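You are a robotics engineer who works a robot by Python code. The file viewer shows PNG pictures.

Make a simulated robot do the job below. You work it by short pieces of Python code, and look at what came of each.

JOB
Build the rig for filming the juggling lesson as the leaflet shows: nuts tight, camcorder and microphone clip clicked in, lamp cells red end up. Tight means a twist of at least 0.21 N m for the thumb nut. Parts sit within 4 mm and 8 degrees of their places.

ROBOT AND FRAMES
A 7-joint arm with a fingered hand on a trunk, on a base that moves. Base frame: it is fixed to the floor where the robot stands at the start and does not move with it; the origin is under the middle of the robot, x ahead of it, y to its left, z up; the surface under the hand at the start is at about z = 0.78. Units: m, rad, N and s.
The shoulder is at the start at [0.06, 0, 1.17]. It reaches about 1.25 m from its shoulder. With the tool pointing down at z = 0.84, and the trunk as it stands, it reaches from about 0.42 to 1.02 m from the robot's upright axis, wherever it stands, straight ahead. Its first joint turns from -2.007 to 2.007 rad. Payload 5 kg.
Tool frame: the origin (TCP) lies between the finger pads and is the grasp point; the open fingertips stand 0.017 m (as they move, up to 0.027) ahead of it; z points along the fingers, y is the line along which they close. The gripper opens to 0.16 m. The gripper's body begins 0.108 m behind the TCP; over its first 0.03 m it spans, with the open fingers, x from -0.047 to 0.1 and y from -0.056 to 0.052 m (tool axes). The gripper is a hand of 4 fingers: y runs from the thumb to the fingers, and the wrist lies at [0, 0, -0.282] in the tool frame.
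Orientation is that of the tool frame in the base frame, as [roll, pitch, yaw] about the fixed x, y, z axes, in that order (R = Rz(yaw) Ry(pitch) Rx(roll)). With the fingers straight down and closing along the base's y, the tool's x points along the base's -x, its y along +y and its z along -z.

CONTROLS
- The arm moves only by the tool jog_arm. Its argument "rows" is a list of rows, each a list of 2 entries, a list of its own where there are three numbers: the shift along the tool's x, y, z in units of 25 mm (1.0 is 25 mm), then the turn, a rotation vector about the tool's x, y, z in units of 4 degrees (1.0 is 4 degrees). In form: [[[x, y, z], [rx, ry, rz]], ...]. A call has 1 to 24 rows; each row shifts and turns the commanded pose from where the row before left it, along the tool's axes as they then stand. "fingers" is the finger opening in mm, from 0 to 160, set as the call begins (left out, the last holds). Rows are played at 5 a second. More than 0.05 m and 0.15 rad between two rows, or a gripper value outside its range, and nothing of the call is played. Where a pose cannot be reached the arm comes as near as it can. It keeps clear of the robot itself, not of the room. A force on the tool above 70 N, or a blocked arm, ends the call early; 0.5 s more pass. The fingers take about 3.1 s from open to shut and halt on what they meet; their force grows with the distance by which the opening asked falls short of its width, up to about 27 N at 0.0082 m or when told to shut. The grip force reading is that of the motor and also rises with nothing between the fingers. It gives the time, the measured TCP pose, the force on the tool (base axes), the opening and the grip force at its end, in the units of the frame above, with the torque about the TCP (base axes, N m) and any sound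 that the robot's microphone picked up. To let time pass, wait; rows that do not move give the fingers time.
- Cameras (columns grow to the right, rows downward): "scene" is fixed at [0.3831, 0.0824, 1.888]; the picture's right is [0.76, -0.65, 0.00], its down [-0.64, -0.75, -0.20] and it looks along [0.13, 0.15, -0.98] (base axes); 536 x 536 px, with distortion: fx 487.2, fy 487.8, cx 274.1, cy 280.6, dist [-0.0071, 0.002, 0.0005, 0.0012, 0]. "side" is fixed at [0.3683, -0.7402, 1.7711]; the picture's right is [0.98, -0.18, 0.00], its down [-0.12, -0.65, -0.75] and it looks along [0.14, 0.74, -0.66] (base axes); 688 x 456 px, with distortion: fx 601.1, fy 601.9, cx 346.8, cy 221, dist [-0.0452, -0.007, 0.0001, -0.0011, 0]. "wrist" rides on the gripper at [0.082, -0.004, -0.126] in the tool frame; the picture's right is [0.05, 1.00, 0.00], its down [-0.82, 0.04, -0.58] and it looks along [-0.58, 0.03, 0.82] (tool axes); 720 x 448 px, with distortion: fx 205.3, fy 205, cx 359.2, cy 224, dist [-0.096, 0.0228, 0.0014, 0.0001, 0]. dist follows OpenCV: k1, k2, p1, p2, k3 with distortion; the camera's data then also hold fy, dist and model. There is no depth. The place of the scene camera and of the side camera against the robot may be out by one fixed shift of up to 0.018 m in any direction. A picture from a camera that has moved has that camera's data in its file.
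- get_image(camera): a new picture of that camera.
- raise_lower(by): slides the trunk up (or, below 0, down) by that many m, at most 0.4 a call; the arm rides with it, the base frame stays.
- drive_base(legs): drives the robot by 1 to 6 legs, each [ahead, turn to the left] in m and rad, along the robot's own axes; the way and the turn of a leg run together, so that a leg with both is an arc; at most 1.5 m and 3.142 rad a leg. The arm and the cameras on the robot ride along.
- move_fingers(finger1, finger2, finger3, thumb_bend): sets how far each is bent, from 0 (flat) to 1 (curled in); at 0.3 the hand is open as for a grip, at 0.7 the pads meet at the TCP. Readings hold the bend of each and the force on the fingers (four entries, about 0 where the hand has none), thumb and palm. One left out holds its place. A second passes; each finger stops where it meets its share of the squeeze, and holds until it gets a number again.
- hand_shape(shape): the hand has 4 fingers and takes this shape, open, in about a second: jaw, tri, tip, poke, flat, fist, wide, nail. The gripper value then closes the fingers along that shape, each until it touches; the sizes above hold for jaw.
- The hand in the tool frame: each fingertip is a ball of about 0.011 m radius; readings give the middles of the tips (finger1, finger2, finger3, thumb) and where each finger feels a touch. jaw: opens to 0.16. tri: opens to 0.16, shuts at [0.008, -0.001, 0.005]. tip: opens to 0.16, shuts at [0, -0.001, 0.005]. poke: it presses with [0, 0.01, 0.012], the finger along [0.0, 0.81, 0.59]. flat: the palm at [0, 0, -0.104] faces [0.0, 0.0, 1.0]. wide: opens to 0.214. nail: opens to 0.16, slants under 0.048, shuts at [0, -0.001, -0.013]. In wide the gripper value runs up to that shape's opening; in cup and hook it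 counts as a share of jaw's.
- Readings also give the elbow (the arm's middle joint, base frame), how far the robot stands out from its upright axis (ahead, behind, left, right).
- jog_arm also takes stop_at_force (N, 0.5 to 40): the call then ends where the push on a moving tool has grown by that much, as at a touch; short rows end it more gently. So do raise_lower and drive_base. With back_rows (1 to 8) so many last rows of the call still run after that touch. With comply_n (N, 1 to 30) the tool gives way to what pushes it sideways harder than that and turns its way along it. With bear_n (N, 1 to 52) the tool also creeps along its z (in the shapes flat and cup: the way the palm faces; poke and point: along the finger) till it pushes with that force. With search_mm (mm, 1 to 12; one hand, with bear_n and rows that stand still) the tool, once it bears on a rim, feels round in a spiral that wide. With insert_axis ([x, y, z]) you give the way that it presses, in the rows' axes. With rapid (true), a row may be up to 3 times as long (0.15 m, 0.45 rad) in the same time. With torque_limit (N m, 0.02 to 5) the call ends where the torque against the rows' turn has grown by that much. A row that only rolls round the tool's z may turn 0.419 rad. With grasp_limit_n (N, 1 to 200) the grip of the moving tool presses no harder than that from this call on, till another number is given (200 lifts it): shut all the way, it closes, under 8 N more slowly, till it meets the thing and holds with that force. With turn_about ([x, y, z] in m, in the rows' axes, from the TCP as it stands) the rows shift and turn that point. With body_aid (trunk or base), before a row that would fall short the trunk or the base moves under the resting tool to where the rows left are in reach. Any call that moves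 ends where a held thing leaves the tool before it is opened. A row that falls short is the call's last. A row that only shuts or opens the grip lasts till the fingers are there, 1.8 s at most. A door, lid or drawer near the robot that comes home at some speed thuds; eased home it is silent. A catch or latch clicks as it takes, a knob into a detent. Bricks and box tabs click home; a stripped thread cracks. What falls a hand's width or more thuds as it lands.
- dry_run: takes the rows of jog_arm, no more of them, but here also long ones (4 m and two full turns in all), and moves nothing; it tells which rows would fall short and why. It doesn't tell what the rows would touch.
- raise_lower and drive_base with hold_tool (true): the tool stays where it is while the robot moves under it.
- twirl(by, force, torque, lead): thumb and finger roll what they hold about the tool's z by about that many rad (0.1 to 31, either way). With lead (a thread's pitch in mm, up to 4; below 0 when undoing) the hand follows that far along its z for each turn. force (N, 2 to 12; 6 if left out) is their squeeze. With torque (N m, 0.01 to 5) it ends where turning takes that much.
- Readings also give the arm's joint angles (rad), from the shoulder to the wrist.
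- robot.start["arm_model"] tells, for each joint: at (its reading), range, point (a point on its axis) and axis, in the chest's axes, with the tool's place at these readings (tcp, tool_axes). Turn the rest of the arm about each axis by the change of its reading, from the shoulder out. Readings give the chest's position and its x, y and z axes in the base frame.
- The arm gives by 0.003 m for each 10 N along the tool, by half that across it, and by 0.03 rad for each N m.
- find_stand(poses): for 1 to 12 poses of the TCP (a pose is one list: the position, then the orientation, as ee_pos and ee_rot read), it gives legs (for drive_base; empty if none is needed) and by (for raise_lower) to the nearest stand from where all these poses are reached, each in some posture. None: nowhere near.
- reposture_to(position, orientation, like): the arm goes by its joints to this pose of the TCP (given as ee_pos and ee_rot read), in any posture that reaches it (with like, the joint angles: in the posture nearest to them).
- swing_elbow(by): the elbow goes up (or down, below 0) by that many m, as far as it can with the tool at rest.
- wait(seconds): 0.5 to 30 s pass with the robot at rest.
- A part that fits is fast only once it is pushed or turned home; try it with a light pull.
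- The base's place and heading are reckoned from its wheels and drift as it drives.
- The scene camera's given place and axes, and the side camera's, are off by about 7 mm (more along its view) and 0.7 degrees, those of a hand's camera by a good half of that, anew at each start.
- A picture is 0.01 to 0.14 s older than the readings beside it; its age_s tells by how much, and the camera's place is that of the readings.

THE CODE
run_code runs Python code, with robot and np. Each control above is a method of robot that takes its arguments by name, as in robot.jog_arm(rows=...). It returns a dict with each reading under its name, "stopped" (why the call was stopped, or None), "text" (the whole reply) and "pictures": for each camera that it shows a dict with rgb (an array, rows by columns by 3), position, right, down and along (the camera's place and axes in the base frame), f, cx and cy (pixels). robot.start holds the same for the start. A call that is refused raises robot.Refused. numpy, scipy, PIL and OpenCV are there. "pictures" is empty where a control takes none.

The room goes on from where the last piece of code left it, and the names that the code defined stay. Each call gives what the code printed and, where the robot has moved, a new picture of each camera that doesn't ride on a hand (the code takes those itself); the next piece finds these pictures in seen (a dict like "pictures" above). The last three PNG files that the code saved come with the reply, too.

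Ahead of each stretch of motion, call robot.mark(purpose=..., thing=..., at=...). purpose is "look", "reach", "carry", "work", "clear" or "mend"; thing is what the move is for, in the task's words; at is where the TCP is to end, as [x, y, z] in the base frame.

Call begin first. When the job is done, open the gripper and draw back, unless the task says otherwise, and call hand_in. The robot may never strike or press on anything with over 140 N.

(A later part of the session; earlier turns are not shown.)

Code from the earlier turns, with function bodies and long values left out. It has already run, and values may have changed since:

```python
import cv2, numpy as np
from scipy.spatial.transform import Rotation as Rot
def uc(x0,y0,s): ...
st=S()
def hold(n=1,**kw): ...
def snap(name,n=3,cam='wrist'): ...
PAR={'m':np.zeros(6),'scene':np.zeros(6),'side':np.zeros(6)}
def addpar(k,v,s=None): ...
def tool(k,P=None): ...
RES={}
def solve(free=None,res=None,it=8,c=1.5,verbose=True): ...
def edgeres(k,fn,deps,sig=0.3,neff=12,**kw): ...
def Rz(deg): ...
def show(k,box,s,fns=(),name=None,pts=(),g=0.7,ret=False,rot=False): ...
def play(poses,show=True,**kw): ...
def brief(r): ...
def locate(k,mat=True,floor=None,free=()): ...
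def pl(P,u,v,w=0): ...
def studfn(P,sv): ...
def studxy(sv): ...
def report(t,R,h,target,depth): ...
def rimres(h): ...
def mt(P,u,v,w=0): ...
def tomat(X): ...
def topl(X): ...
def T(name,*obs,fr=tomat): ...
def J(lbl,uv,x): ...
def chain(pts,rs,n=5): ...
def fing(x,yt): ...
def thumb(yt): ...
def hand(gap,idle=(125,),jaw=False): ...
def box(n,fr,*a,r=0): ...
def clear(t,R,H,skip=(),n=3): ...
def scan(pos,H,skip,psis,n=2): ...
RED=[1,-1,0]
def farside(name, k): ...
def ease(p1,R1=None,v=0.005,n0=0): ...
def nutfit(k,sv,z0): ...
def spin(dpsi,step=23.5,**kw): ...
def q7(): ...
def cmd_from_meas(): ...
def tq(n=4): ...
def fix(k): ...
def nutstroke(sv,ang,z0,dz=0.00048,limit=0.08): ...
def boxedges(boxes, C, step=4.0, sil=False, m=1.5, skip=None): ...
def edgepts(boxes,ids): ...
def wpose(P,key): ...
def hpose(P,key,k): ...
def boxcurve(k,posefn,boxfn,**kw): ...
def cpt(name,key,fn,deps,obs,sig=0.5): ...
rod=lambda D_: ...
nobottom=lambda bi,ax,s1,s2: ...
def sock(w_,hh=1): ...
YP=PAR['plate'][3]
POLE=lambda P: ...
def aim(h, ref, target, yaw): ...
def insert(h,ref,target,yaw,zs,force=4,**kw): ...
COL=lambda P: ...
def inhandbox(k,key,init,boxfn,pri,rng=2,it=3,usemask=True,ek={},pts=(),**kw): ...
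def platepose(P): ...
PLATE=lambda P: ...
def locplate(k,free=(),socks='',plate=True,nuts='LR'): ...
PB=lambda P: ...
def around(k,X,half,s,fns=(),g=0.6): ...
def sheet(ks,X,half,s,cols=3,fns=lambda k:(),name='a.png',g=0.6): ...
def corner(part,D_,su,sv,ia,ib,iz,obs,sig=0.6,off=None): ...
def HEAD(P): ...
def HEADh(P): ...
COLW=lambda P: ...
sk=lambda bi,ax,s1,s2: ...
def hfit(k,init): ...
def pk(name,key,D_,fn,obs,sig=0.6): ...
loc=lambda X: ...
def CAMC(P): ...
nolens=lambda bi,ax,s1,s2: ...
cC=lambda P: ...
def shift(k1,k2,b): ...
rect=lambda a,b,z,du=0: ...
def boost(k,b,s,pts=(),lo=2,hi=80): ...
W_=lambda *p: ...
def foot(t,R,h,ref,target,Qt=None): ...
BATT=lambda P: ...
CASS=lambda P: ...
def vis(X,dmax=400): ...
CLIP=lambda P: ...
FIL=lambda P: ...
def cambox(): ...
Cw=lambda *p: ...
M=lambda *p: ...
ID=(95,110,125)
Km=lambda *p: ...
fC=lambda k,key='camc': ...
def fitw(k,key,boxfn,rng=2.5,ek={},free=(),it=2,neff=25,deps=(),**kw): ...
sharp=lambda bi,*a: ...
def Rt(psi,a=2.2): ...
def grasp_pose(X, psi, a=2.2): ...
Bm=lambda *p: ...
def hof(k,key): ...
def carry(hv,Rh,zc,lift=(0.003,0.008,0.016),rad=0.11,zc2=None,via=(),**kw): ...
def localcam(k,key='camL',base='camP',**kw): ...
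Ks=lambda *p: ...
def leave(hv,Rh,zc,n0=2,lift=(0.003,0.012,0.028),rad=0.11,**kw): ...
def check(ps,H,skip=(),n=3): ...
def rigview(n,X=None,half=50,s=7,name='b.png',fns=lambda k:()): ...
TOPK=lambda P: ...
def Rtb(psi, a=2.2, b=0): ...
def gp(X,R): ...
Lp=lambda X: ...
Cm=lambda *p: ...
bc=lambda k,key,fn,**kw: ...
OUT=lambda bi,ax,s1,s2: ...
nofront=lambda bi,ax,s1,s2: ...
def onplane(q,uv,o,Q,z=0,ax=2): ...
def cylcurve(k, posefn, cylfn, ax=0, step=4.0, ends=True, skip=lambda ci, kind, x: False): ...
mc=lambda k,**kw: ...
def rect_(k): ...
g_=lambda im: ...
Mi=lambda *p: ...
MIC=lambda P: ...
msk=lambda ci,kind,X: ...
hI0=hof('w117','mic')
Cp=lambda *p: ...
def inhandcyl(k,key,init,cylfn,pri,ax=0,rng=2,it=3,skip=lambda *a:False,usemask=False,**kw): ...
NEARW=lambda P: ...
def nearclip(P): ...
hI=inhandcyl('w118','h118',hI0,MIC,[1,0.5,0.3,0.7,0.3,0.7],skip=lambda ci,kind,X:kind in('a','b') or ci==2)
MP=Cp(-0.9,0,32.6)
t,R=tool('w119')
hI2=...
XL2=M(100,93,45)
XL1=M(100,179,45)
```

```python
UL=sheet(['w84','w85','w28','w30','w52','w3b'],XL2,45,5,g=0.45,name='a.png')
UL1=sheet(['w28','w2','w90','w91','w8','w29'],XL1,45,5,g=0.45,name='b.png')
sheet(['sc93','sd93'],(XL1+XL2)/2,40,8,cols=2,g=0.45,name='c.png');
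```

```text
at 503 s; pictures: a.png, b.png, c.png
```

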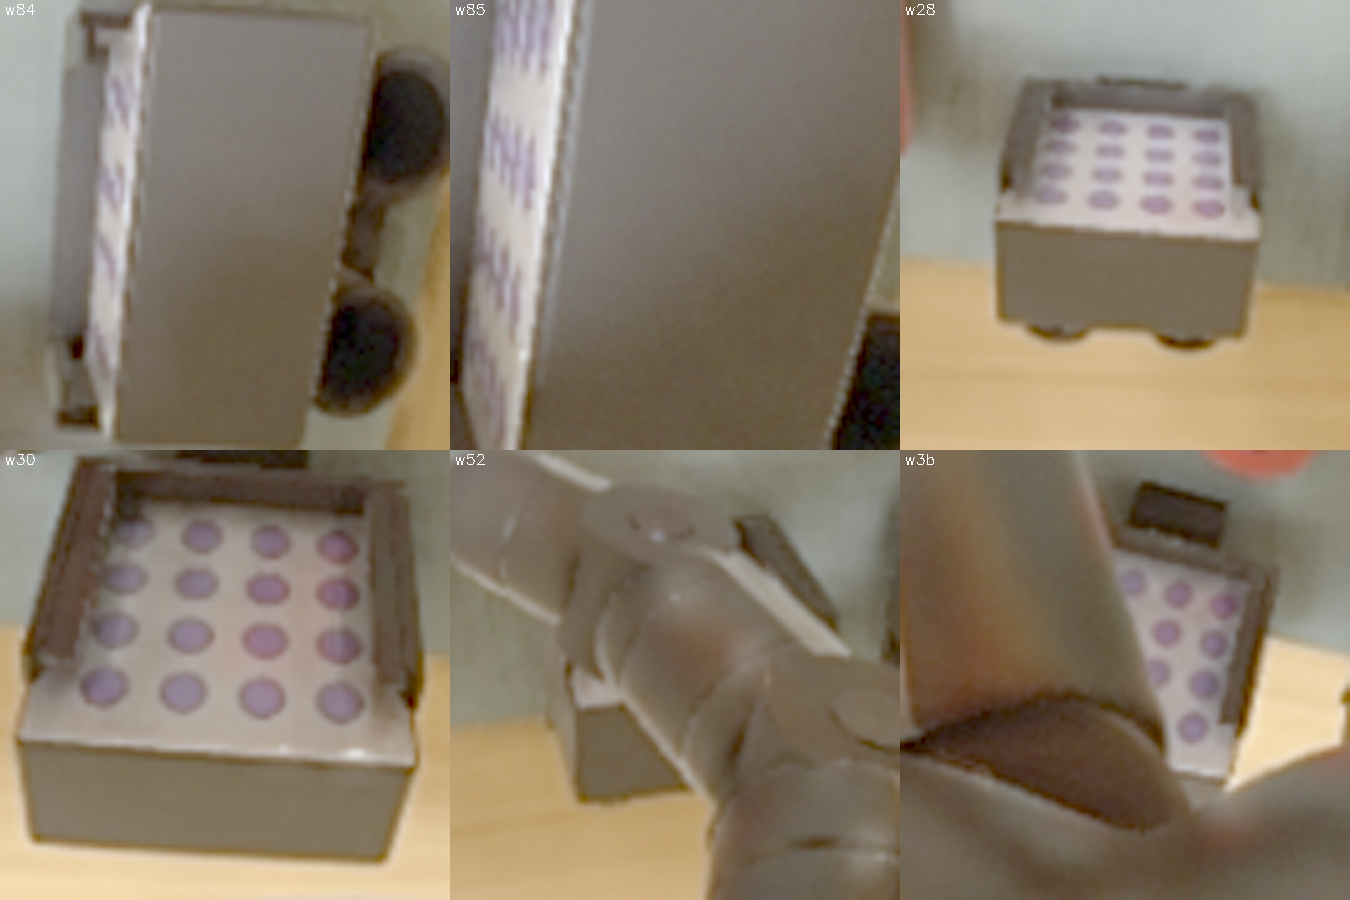

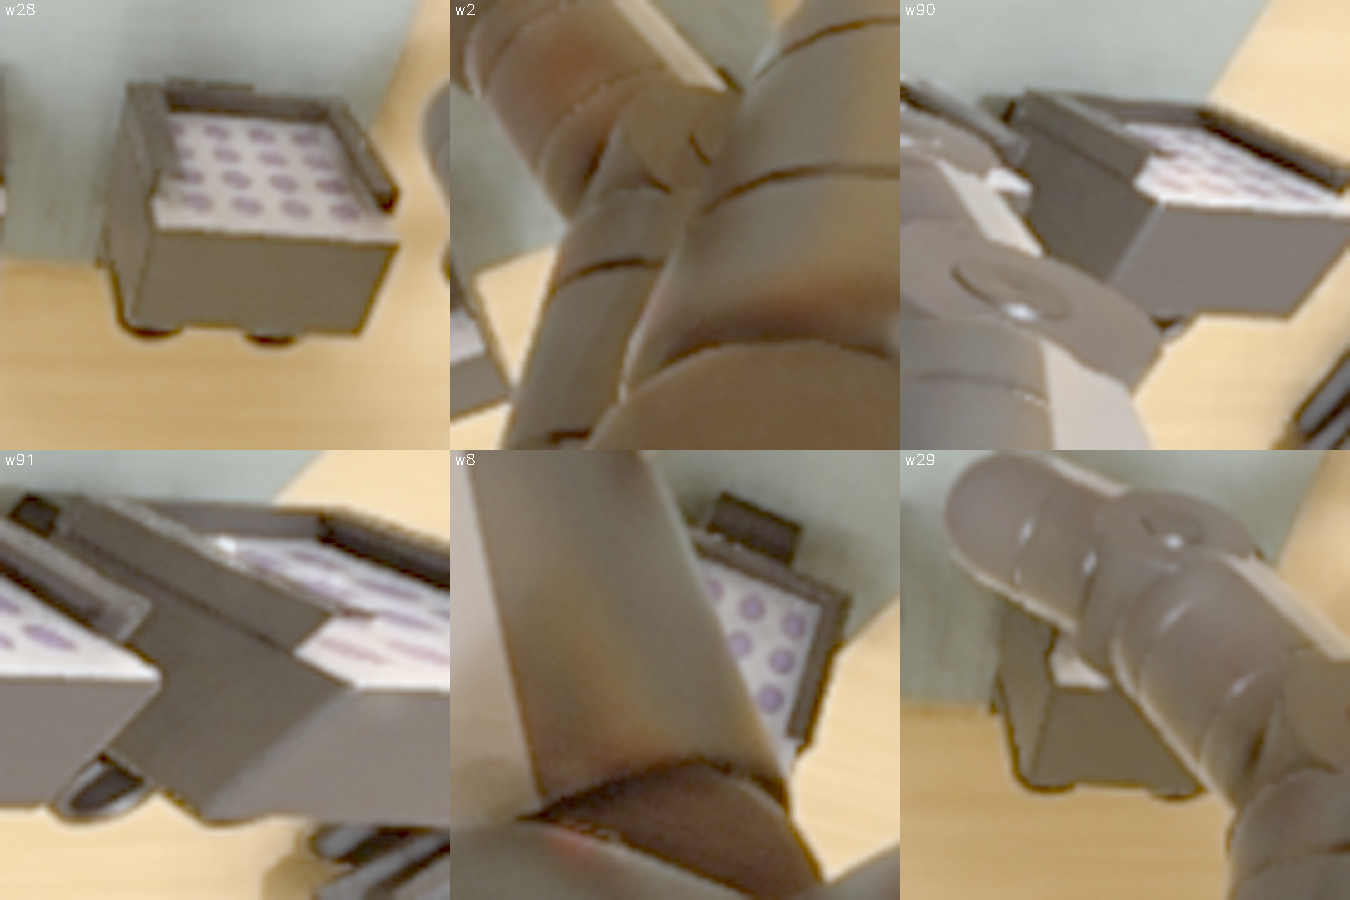

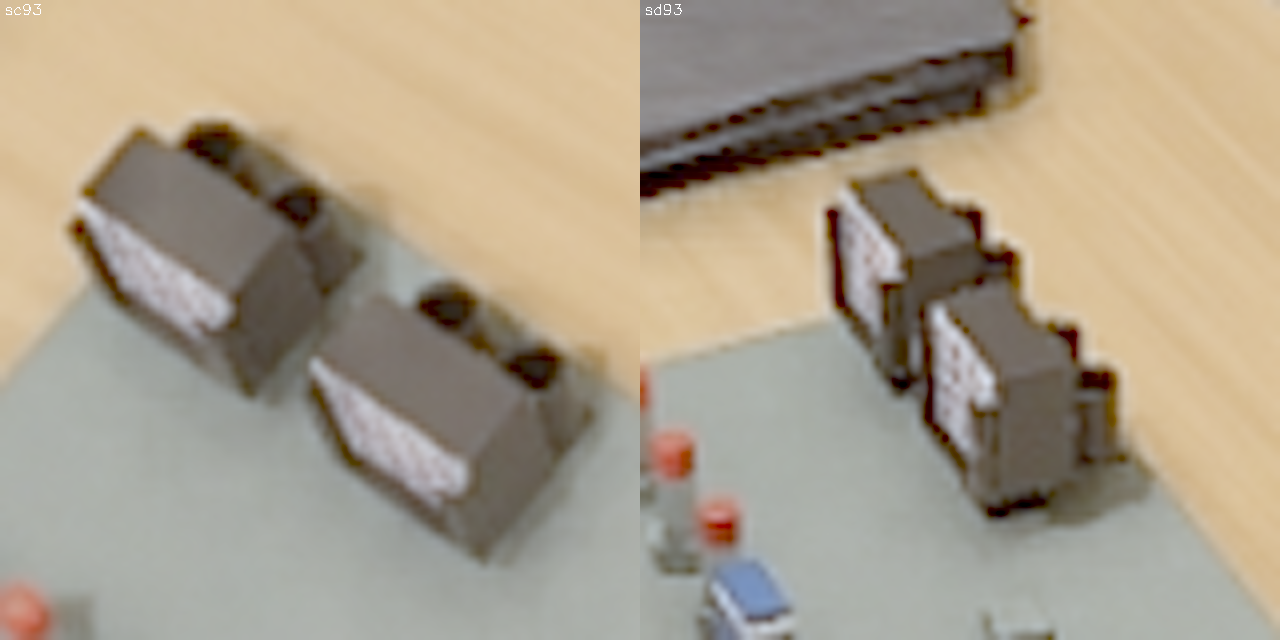

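```python
addpar('lamp2',[*mt(PAR,96.5,93,0),13.7,0,0],[50,50,0.05,5,0.3,0.3]); addpar('lamp1',[*mt(PAR,96.5,179,0),13.7,0,0],[50,50,0.05,5,0.3,0.3])
addpar('lampD',[14,28,20,70,11,0,-22,58,25,16,55,10.5],[5,5,5,5,2,3,5,5,5,5,10,1])
cor=lambda su,sv:(lambda D:[su*D[0],sv*D[1],D[3]])
U=UL
pk('l2a','lamp2','lampD',cor(-1,1),{'w84':(153,10),'w28':(1260,241),'w30':(415,767)})
pk('l2b','lamp2','lampD',cor(1,1),{'w84':(373,22),'w28':(1245,336),'w30':(385,860)})
pk('l2c','lamp2','lampD',cor(1,-1),{'w84':(300,446),'w28':(997,320),'w30':(30,838),'w52':(578,801)})
pk('l2d','lamp2','lampD',cor(-1,-1),{'w84':(115,441),'w28':(996,221),'w30':(19,739),'w52':(573,707)})
pk('l2s1','lamp2','lampD',lambda D:[D[5]-D[4],-D[4],0],{'w3b':(1140,483),'w28':(1098,76)})
pk('l2s2','lamp2','lampD',lambda D:[D[5]-D[4],D[4],0],{'w3b':(1226,500),'w28':(1186,81)})
pk('l2r1','lamp2','lampD',lambda D:[D[6],-D[1],D[2]],{'w30':(78,458),'w28':(1024,78)})
pk('l2r2','lamp2','lampD',lambda D:[D[6],D[1],D[2]],{'w30':(406,482),'w28':(1255,92),'w3b':(1279,572)})
pk('l2r3','lamp2','lampD',lambda D:[D[6],-D[1],D[7]],{'w30':(24,652),'w84':(55,422)})
pk('l2r4','lamp2','lampD',lambda D:[D[6],D[1],D[7]],{'w30':(424,678),'w84':(80,8)})
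pk('l2t1','lamp2','lampD',lambda D:[D[8],D[9],D[10]],{'w84':(405,122)},1.)
pk('l2t2','lamp2','lampD',lambda D:[D[8],-D[9],D[10]],{'w84':(362,347)},1.)
U=UL1
pk('l2e','lamp2','lampD',cor(-1,1),{'w91':(160,682)}); pk('l2f','lamp2','lampD',cor(1,1),{'w91':(50,806)})
pk('l2t3','lamp2','lampD',lambda D:[D[8],D[9],D[10]],{'w91':(103,788)},3.)
pk('l1a','lamp1','lampD',cor(-1,1),{'w28':(400,242)})
pk('l1b','lamp1','lampD',cor(1,1),{'w28':(360,335),'w90':(1288,317)})
pk('l1c','lamp1','lampD',cor(1,-1),{'w28':(130,322),'w91':(205,822),'w29':(1033,778)})
pk('l1d','lamp1','lampD',cor(-1,-1),{'w28':(155,227),'w90':(1160,204),'w91':(355,688),'w29':(1052,684)})
pk('l1s1','lamp1','lampD',lambda D:[D[5]-D[4],-D[4],0],{'w8':(722,491),'w28':(167,78)})
pk('l1s2','lamp1','lampD',lambda D:[D[5]-D[4],D[4],0],{'w8':(803,526),'w28':(254,85)})
pk('l1r1','lamp1','lampD',lambda D:[D[6],-D[1],D[2]],{'w28':(126,85),'w90':(1028,89),'w91':(78,497)})
pk('l1r3','lamp1','lampD',lambda D:[D[6],-D[1],D[7]],{'w90':(1150,158),'w91':(330,614)})
pk('l1r4','lamp1','lampD',lambda D:[D[6],D[1],D[7]],{'w28':(400,190),'w8':(810,741)},1.5)
pk('l1r5','lamp1','lampD',lambda D:[-D[0],-D[1],D[7]],{'w90':(1134,183),'w91':(293,651)})
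U=sheet(['sc93','sd93'],(XL1+XL2)/2,40,8,cols=2,g=0.45,name='c.png')
pk('l2t4','lamp2','lampD',lambda D:[D[8],D[9],D[10]],{'sc93':(447,305)},0.5); pk('l2t5','lamp2','lampD',lambda D:[D[8],-D[9],D[10]],{'sc93':(533,365),'sd93':(1096,380)},0.5)
pk('l1t4','lamp1','lampD',lambda D:[D[8],D[9],D[10]],{'sc93':(212,143)},0.5); pk('l1t5','lamp1','lampD',lambda D:[D[8],-D[9],D[10]],{'sc93':(297,204),'sd93':(1000,259)},0.5)
solve(free=['lamp1','lamp2','lampD']); print(PAR['lamp2'],tomat(PAR['lamp2'][:3]*1e-3),PAR['lamp1'],tomat(PAR['lamp1'][:3]*1e-3)); print(PAR['lampD'].round(1),solve.sd['lampD'].round(1))
def LAMP(P):
    a,b,z0,z1,s,so,rf,rt,tu,tv,tt,tr=P['lampD']
    return [(-a,a,-b,b,z0,z1),(so-s,so+s,-s,s,0,z0),(rf,-a,-b,-b+7,z0,rt),(rf,-a,b-7,b,z0,rt),(a,tu+tr,-tv-tr,tv+tr,z0,z0+3)]
def tubes(key):
    def f(P):
        o,Q=wpose(P,key); D=P['lampD']; th=np.linspace(0,6.28,20); X=np.vstack([np.c_[D[8]+D[11]*np.cos(th),s*D[9]+D[11]*np.sin(th),th*0+D[10]] for s in(1,-1)]); Tn=np.vstack([np.c_[-np.sin(th),np.cos(th),th*0]]*2)
        return o+X@Q.T*1e-3,Tn@Q.T
    return f
sheet(['w84','w86','w28','w30','w91','w3b'],XL2,55,4,g=0.45,name='a.png',fns=lambda k:[bc(k,'lamp2',LAMP),tubes('lamp2'),bc(k,'lamp1',LAMP)]);
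```

```text
rms(sig) 0.9 122
[558.4831 664.1969 786.8635  13.9399  -0.0111   0.1808] [95.7293 92.5697  0.0014] [537.9221 749.3773 786.8662  14.3367  -0.1374  -0.0996] [ 95.972  180.1962   0.0042]
[ 13.9  27.6  21.7  69.6  11.9  -0.3 -22.   61.2  27.2  16.3  51.8  10.5] [0.1 0.1 0.4 0.2 0.3 0.6 0.2 0.3 0.5 0.4 0.9 1. ]
at 503 s; pictures: c.png, a.png
```

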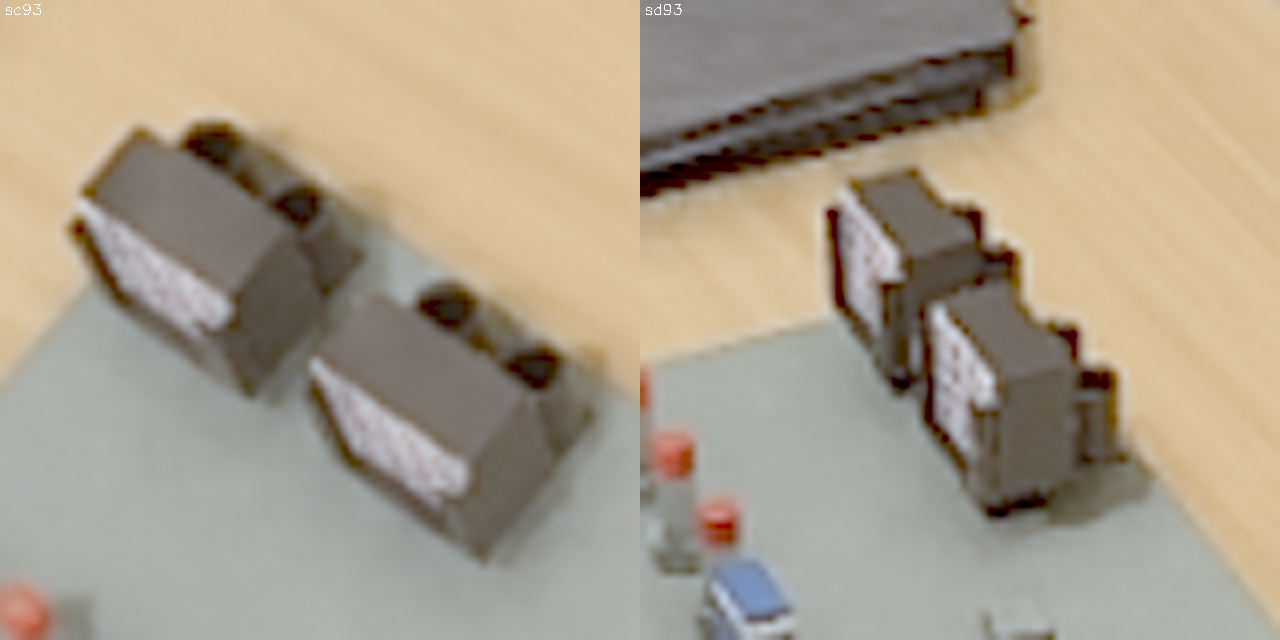

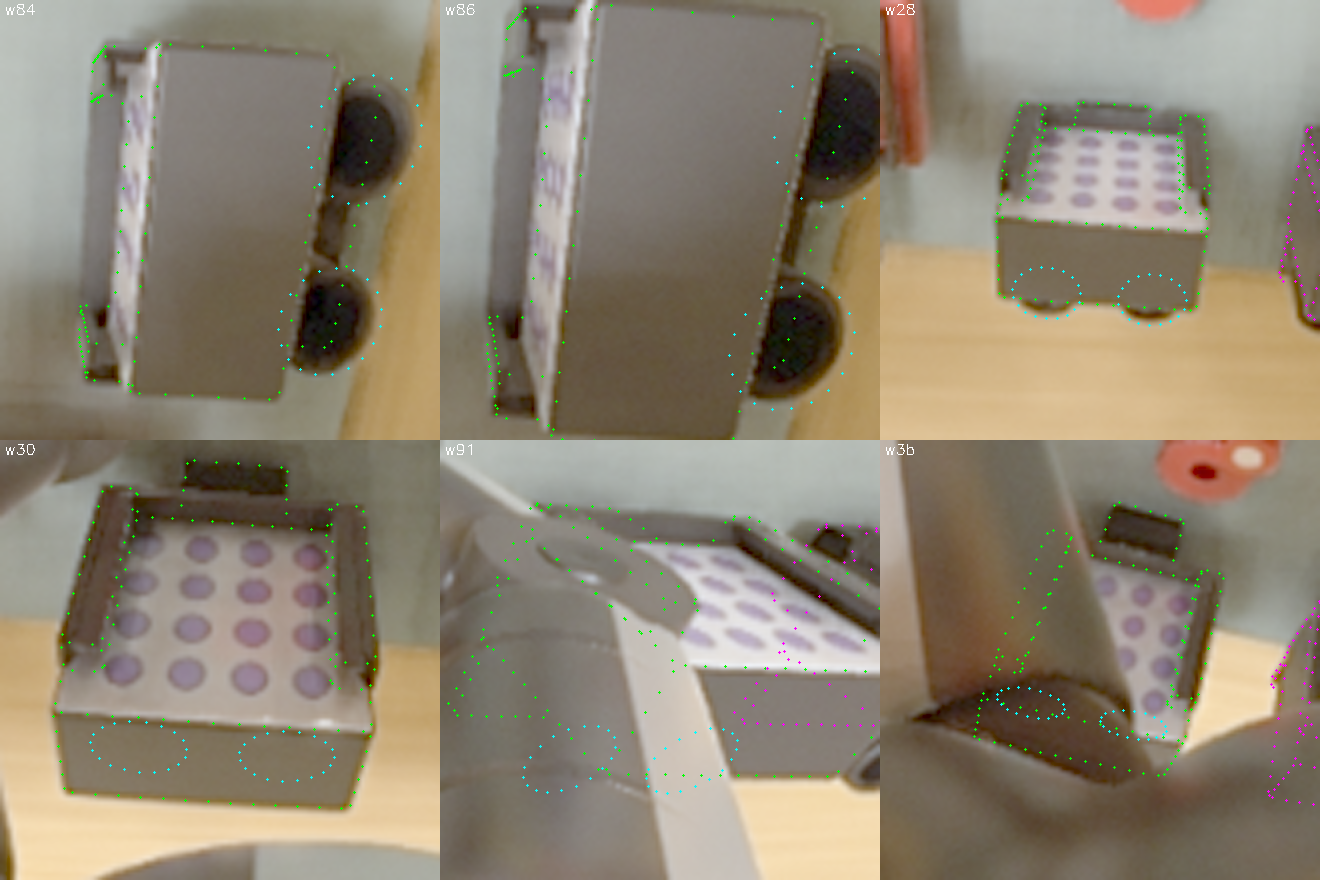

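```python
fix('w119'); p0=st.p.copy()
robot.mark(purpose='clear',thing='microphone',at=list(p0+[0,0,0.04]))
r=play([(p0+[0,0,z],st.R) for z in (0.0003,0.0005,0.003,0.012,0.026,0.04)],fingers=142)
snap('w120'); locplate('w120')
addpar('micP',[*(Cp(-0.5,0,32.6)*1e3),PAR['clipP'][3],0,0],[3,1,0.5,1.5,0.3,1])
mp=lambda k:cylcurve(k,lambda P:wpose(P,'micP'),MIC,skip=lambda ci,kind,X:(ci==0 and X[0]<28) or (ci==1 and kind in('a','b')) or (ci==2 and kind!='a'))
for it in range(2):
    RES['e_clipP_w120']=edgeres('w120',lambda P:tuple(x[:18] for x in nearclip(P)),['clipP'],rng=2,chan=RED,thr=3,usemask=False,neff=20)
    RES['e_micP_w120']=edgeres('w120',mp('w120'),['micP'],rng=2,thr=3,neff=30); solve(free=['micP','clipP'])
o,Q=wpose(PAR,'clipP'); print('mic in clip frame',((PAR['micP'][:3]*1e-3-o)@Q*1e3).round(1),PAR['micP'][3:].round(1))
show('w120',(260,110,460,250),6.5,fns=[mp('w120'),nearclip],name='a.png');
Us=sheet(['w96','w100','w101','w107','w112','w120'],pl(PAR,-13.7,-108.3,150)*1e-3,22,10,g=0.8,name='b.png')
```

```text
t=506.2 pos=[ 0.6771 -0.0553  1.0505] psi=-74.86 tilt=[1.4  0.44] F=[0.3, 0.1, 1.1] T=[0.02, 0.04, 0.0] gap=0.1422 grip=0.1 ff=[0.0, 0.0, 0.0, 0.0, 0.1, 0.0]
rms(sig) 1.09 90
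rms(sig) 0.98 87
mic in clip frame [-0.5  0.4 31.8] [14.9 -0.   0.7]
at 506 s; pictures: scene, side, a.png, b.png
```

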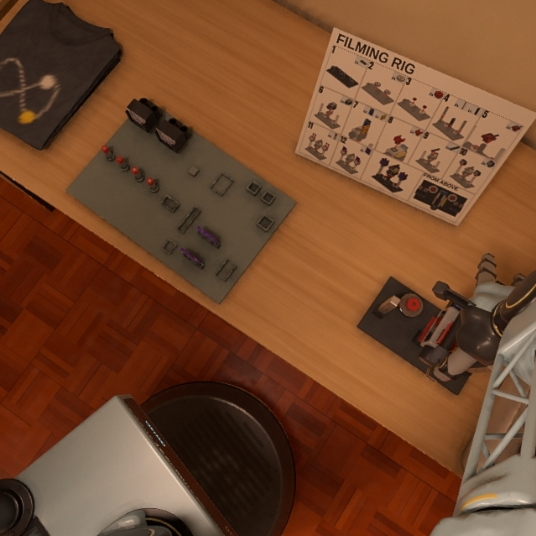

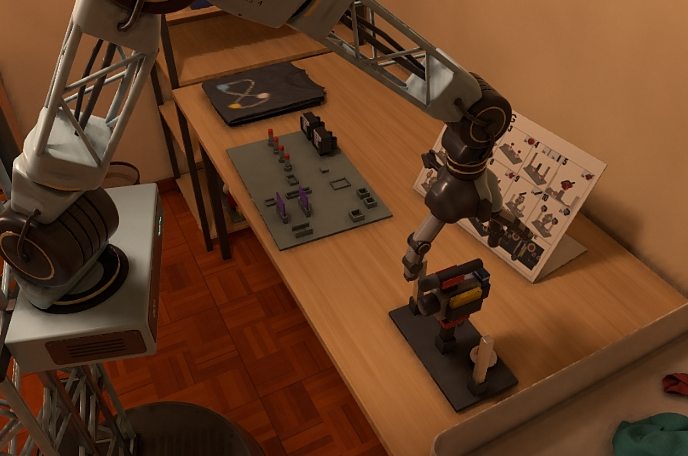

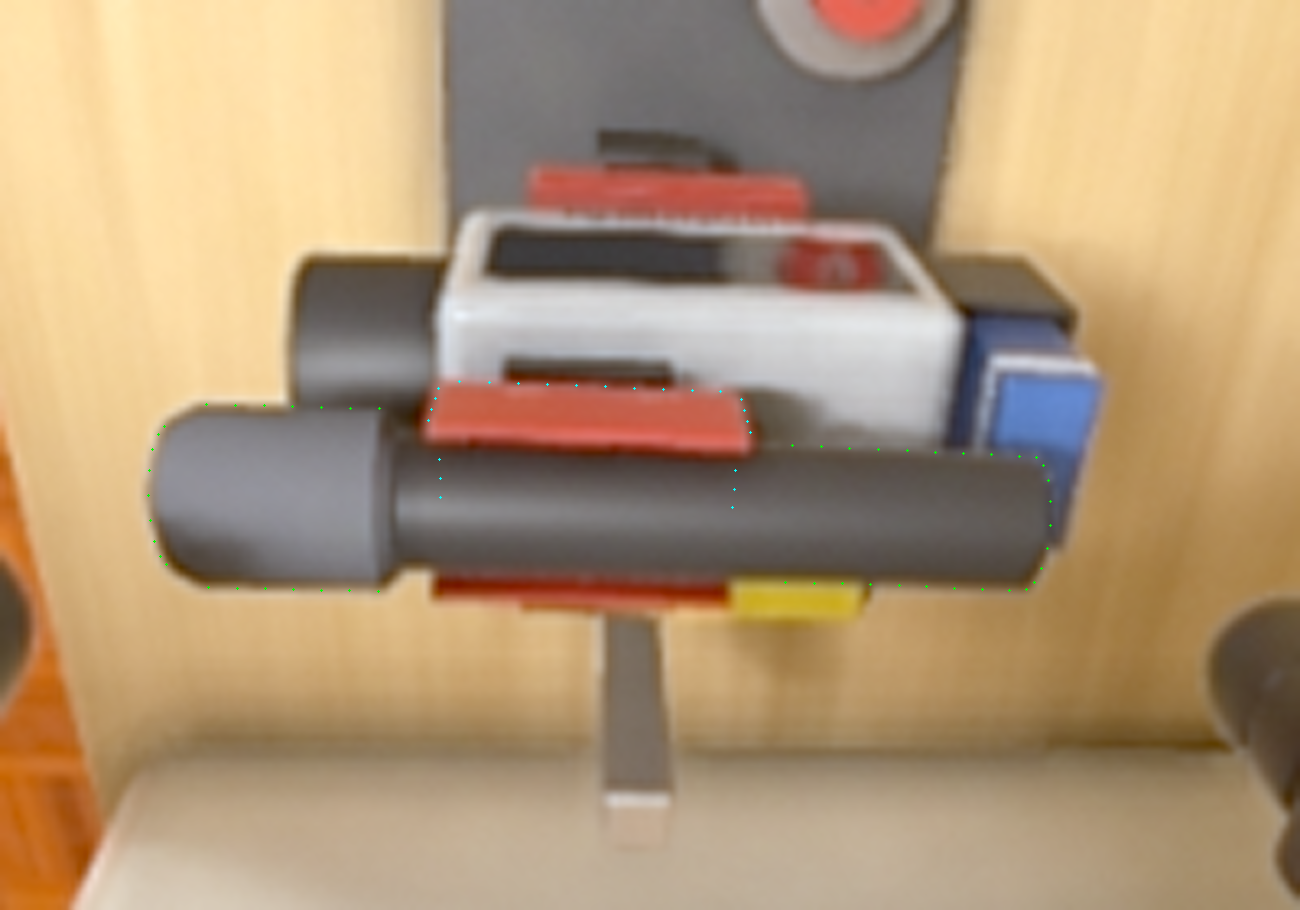

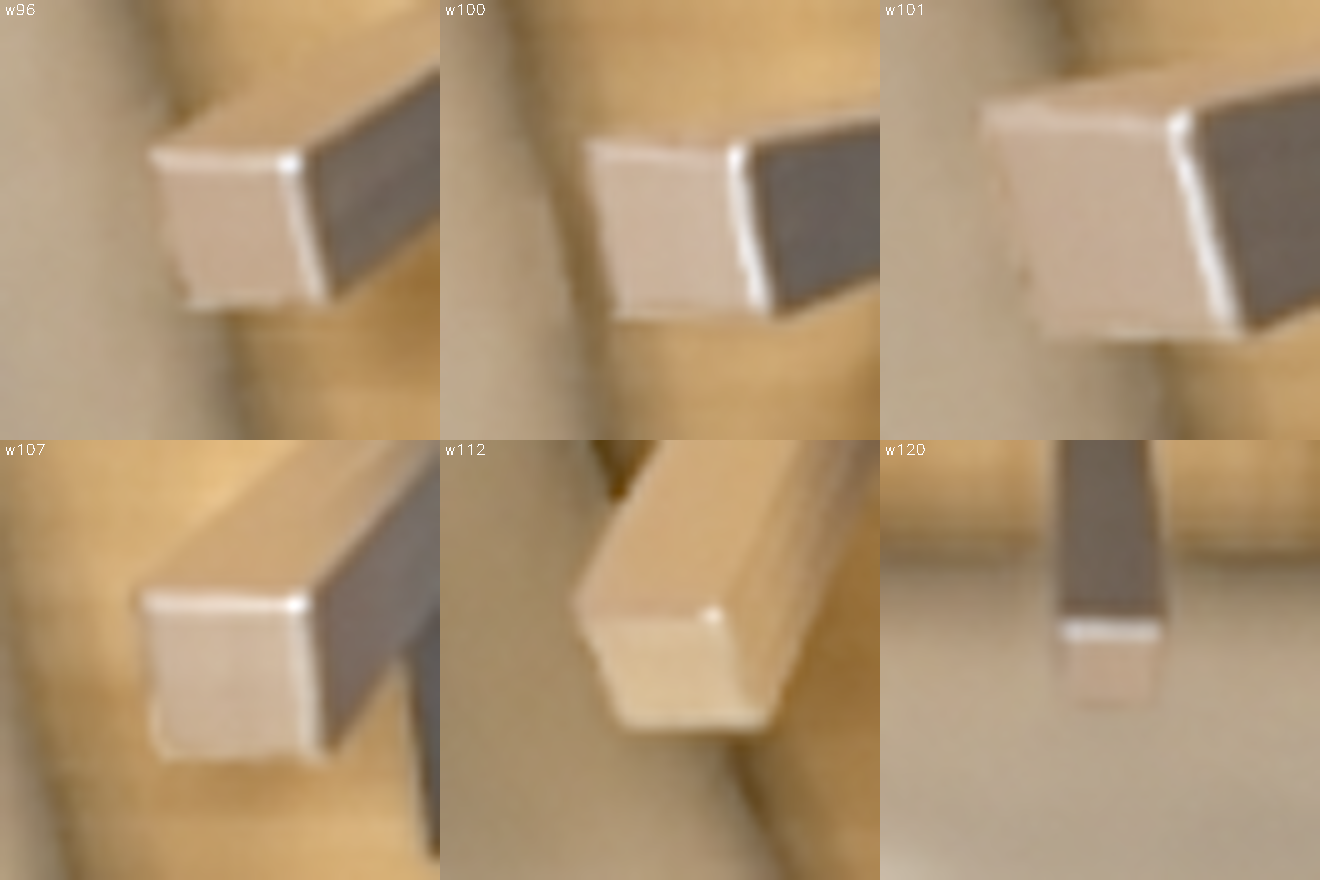

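```python
U=Us
addpar('ptR',[*pl(PAR,-13.7,-108.3,150),YP,0,0],[5,5,5,3,0.01,0.01]); addpar('ptD',[7.8],[0.5])
cc={'w96':[(147,150),(300,152),(330,302),(185,310)],'w100':[(584,140),(748,146),(772,315),(613,320)],'w101':[(980,103),(1192,112),(1245,337),(1038,338)],'w107':[(140,592),(310,592),(326,758),(155,762)],'w112':[(573,605),(722,608),(765,728),(620,730)],'w120':[(1060,706),(1057,620),(1166,620),(1160,708)]}
for i,(su,sv) in enumerate([(-1,-1),(-1,1),(1,1),(1,-1)]): pk('ptR%d'%i,'ptR','ptD',lambda D,su=su,sv=sv:[su*D[0],sv*D[0],-0.5],{k:v[i] for k,v in cc.items()})
solve(free=['ptR','ptD']); print(PAR['ptR'],topl(PAR['ptR'][:3]*1e-3),PAR['ptD'],solve.sd)
c=topl(PAR['micP'][:3]*1e-3); box('micP','pl',c[0]-48,c[0]+55,c[1],c[1],c[2],c[2],r=13)
for n in('lamp1','lamp2'):
    c=tomat(PAR[n][:3]*1e-3); box(n,'mat',c[0]-14.5,c[0]+14,c[1]-28,c[1]+28,0,69.6); box(n+'f','mat',c[0]-22,c[0]+37,c[1]-28,c[1]+28,20,52)
Lm=lambda n,*p:(lambda o,Q:o+Q@np.array(p)*1e-3)(*wpose(PAR,n))
Rg=Rtb(PAR['lamp2'][3]-90,2.5,0); tg=gp(Lm('lamp2',-0.3,0,64.2),Rg); print(clear(tg,Rg,hand(40,ID),(),4))
hv=tg+[0,0,0.028]
fix('w120')
ps=leave(hv,Rg,1.055,n0=0,lift=(0.004,),zc2=0.99,rad=0.13); check(ps,hand(140,ID),n=3); check(ps,hand(42,ID),n=3)
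robot.mark(purpose='reach',thing='first lamp',at=list(tg))
r=play(ps,fingers=42)
snap('w121'); locate('w121'); t,R=tool('w121'); print('tcp-hover (u,v,w)',((t-hv)@Rz(13.7)*1e3).round(1),np.degrees(Rot.from_matrix(Rg.T@R).as_rotvec()))
show('w121',(260,20,460,270),4.5,fns=[bc('w121','lamp2',LAMP),tubes('lamp2'),bc('w121','lamp1',LAMP),tubes('lamp1')],name='a.png',g=0.5);
Us=sheet(['w96','w100','w112','w113','w118','w120'],pl(PAR,-13.7,108.3,150)*1e-3,22,10,g=1,name='b.png')
```

```text
rms(sig) 0.66 48
[ 715.0102 -157.7682  941.142    14.4761   -0.       -0.0001] [ -13.8078 -107.4345  151.071 ] [7.8621] {'ptD': array([0.0911]), 'ptR': array([0.2428, 0.2597, 0.5464, 0.6426, 0.01  , 0.01  ])}
[(np.float64(-0.4), 'lamp2f', 'f2'), (np.float64(4.9), 'lamp2', 'th'), (np.float64(48.7), 'matS', 'th'), (np.float64(49.4), 'lamp1f', 'th')]
rows 22
[(27.3, 'micP', 'th', 1), (39.9, 'cell3', 'th', 21), (95.7, 'battP', 'f3', 4)]
[(17.7, 'micP', 'th', 1), (18.5, 'lamp2', 'th', 21), (40.6, 'clipP', 'th', 3)]
t=511.0 pos=[0.5556 0.6649 0.8832] psi=-75.89 tilt=[2.16 0.48] F=[-0.3, 0.3, 0.2] T=[-0.03, -0.03, -0.01] gap=0.0424 grip=0.2 ff=[0.0, 0.1, 0.1, 0.0, 0.1, 0.0]
tcp-hover (u,v,w) [-2.7 -0.   0.1] [ 0.3037 -0.0586 -0.2059]
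at 511 s; pictures: scene, side, a.png, b.png
```

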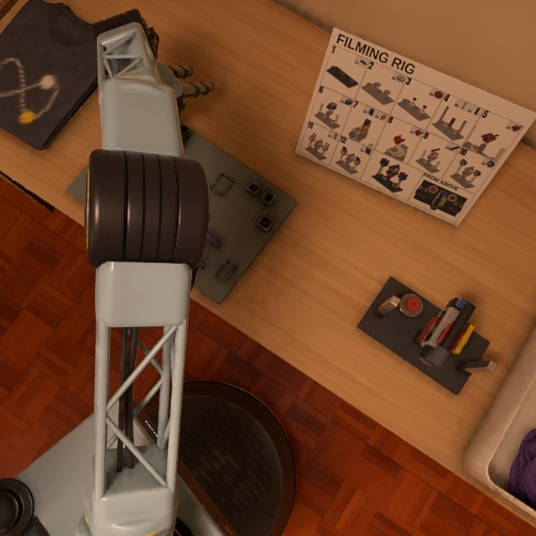

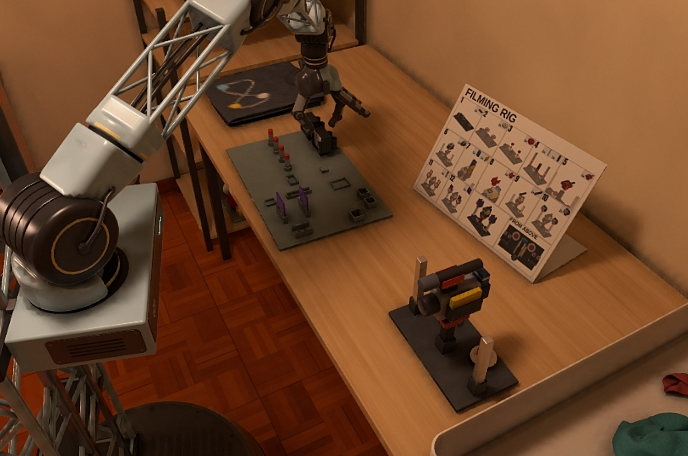

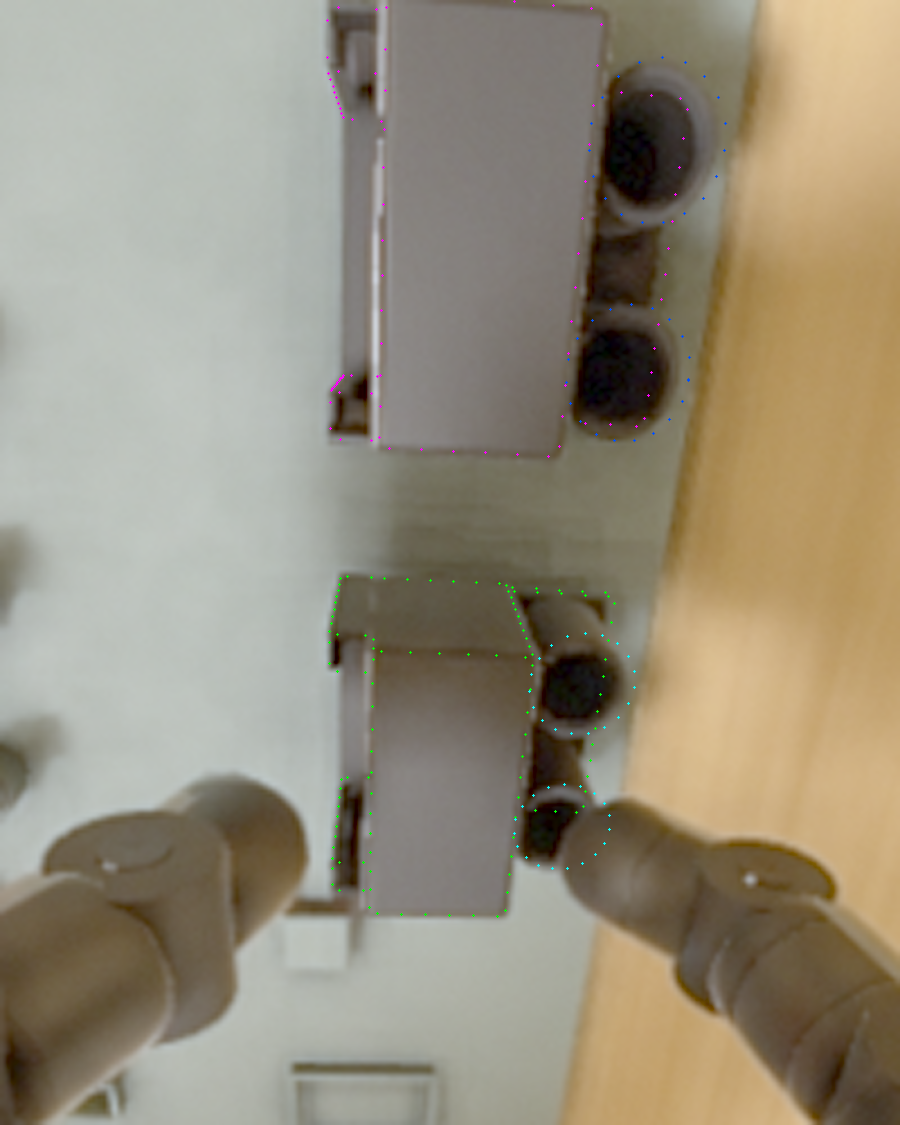

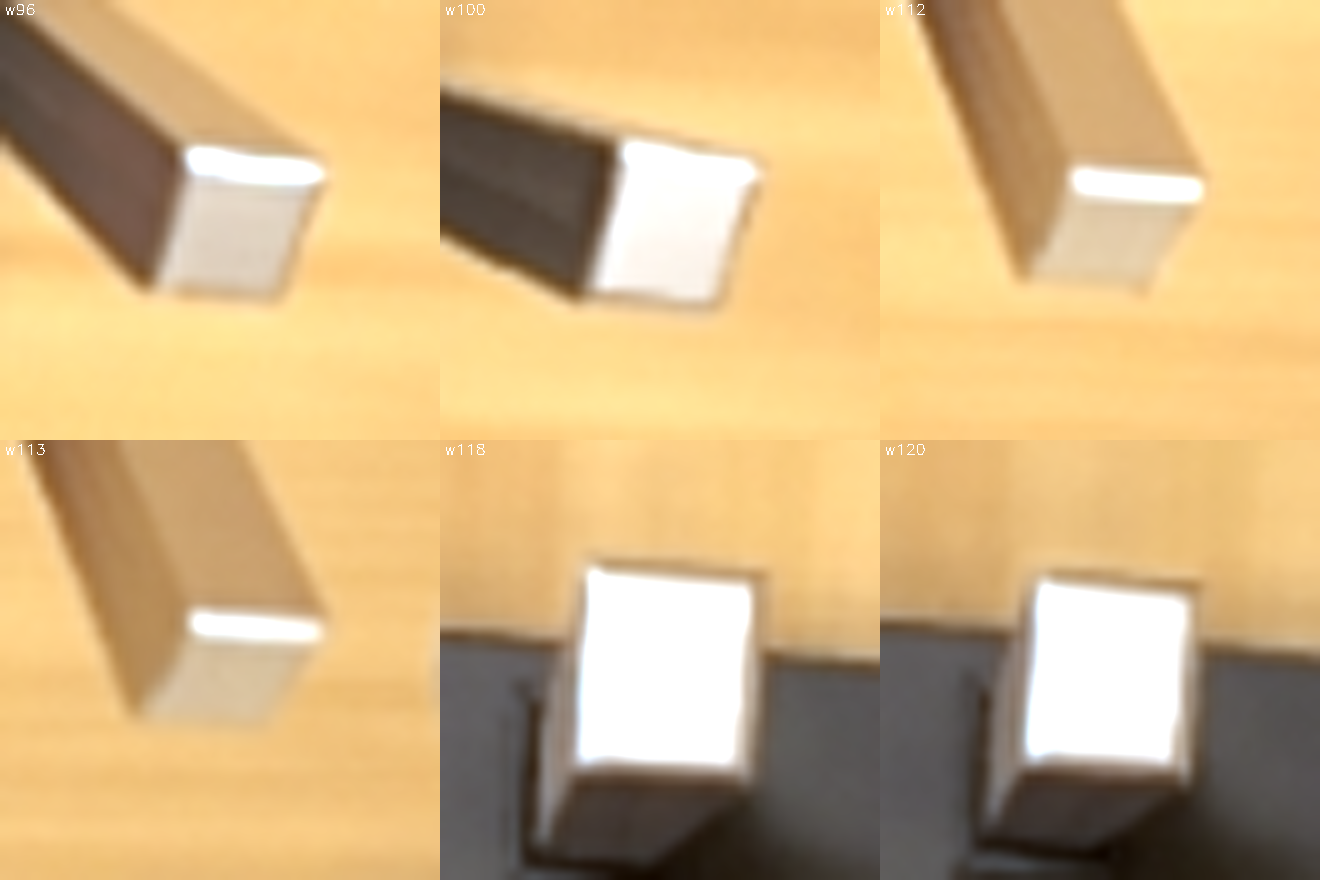

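```python
U=Us
addpar('ptL',[*pl(PAR,-13.7,108.3,151),YP,0,0],[5,5,1,3,0.01,0.01])
cc={'w96':[(186,146),(328,162),(283,304),(152,293)],'w100':[(619,137),(767,160),(720,314),(584,301)],'w112':[(1070,168),(1206,180),(1148,294),(1024,283)],'w113':[(187,609),(328,620),(266,729),(137,718)],'w118':[(572,775),(585,555),(768,572),(750,783)],'w120':[(1022,770),(1032,565),(1203,581),(1188,778)]}
for i,(su,sv) in enumerate([(-1,-1),(-1,1),(1,1),(1,-1)]): pk('ptL%d'%i,'ptL','ptD',lambda D,su=su,sv=sv:[su*D[0],sv*D[0],-0.5],{k:v[i] for k,v in cc.items()})
solve(free=['ptL']); print(PAR['ptL'],topl(PAR['ptL'][:3]*1e-3))
def tuberim(k,key,posefn=None):
    posefn=posefn or (lambda P:wpose(P,key)); th=np.linspace(-1.3,1.3,10)
    def f(P):
        o,Q=posefn(P); D=P['lampD']; X=np.vstack([np.c_[D[8]+D[11]*np.cos(th),s*D[9]+D[11]*np.sin(th),th*0+D[10]] for s in(1,-1)]); Tn=np.vstack([np.c_[-np.sin(th),np.cos(th),th*0]]*2)
        return o+X@Q.T*1e-3,Tn@Q.T
    return f
u_=uc(260,20,4.5)
for n,pp in (('lamp1',[(657,141),(624,372)]),('lamp2',[(577,685),(554,826)])):
    for s,p_ in zip((1,-1),pp): cpt(f'tb{n}{s}',n,lambda P,s=s:[P['lampD'][8],s*P['lampD'][9],P['lampD'][10]],['lampD'],[('w121',u_(*p_))],0.4)
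for k_ in [x for x in RES if x.startswith('pm_l2t1') or x.startswith('pm_l2t2')]: RES.pop(k_)
TOPL=lambda P:[LAMP(P)[0]]
topedges=lambda bi,ax,s1,s2: bi>0 or ax==2 or s2==0 or (ax==1 and s1==0)
for it in range(2):
    for n in('lamp1','lamp2'):
        RES[f'e_{n}_w121']=edgeres('w121',bc('w121',n,TOPL,sil=True,skip=topedges),[n,'lampD'],rng=2,neff=20)
    RES['e_tb_w121']=edgeres('w121',tuberim('w121','lamp1'),['lamp1','lampD'],rng=2.5,neff=8)
    solve(free=['lamp1','lamp2','lampD'])
print(PAR['lamp2'],PAR['lamp1'],PAR['lampD'].round(1))
Rg=Rtb(PAR['lamp2'][3]-90,2.5,0); tg=gp(Lm('lamp2',-0.4,0,64.2),Rg)
fix('w121')
robot.mark(purpose='reach',thing='first lamp',at=list(tg))
r=play(ease(tg,Rg,v=0.005,n0=2),stop_at_force=3)
snap('w122',2); locate('w122'); t,R=tool('w122'); e=(t-tg)@Rz(13.7)*1e3; print('tcp-tg',e.round(1))
if not r['stopped'] and abs(e[0])<2 and abs(e[2])<1.6:
    r=hold(3,fingers=10,grasp_limit_n=16)
snap('w123',2); locate('w123'); t,R=tool('w123'); print('tcp-tg',((t-tg)@Rz(13.7)*1e3).round(1))
hL0=hof('w123','lamp2'); print(hL0)
show('w123',(270,130,450,290),7,fns=[bc('w123','lamp2',LAMP),tubes('lamp2')],name='a.png',g=0.5);
```

```text
rms(sig) 0.62 48
[659.4992  50.53   941.187   15.0046   0.0001  -0.    ] [-13.9527 108.1335 151.1161]
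rms(sig) 1.27 173
rms(sig) 1.24 187
[558.9015 663.898  786.8752  13.4218  -0.2046   0.2759] [538.7875 749.9661 786.8532  14.0024  -0.1322  -0.235 ] [ 14.5  27.6  21.5  69.6  11.9  -0.8 -22.4  61.   25.9  16.3  51.3   9.9]
t=512.6 pos=[0.5604 0.6654 0.8586] psi=-77.04 tilt=[2.46 0.68] F=[-0.5, -0.6, 0.4] T=[-0.02, 0.02, 0.02] gap=0.0424 grip=0.1 ff=[0.1, 0.0, 0.1, 0.1, 0.0, 0.0]
tcp-tg [0.7 1.  2.1]
tcp-tg [0.7 1.  2.1]
[ -1.3575  -4.3018  71.2482   2.509    2.0325 -90.2507]
at 513 s; pictures: scene, side, a.png
```

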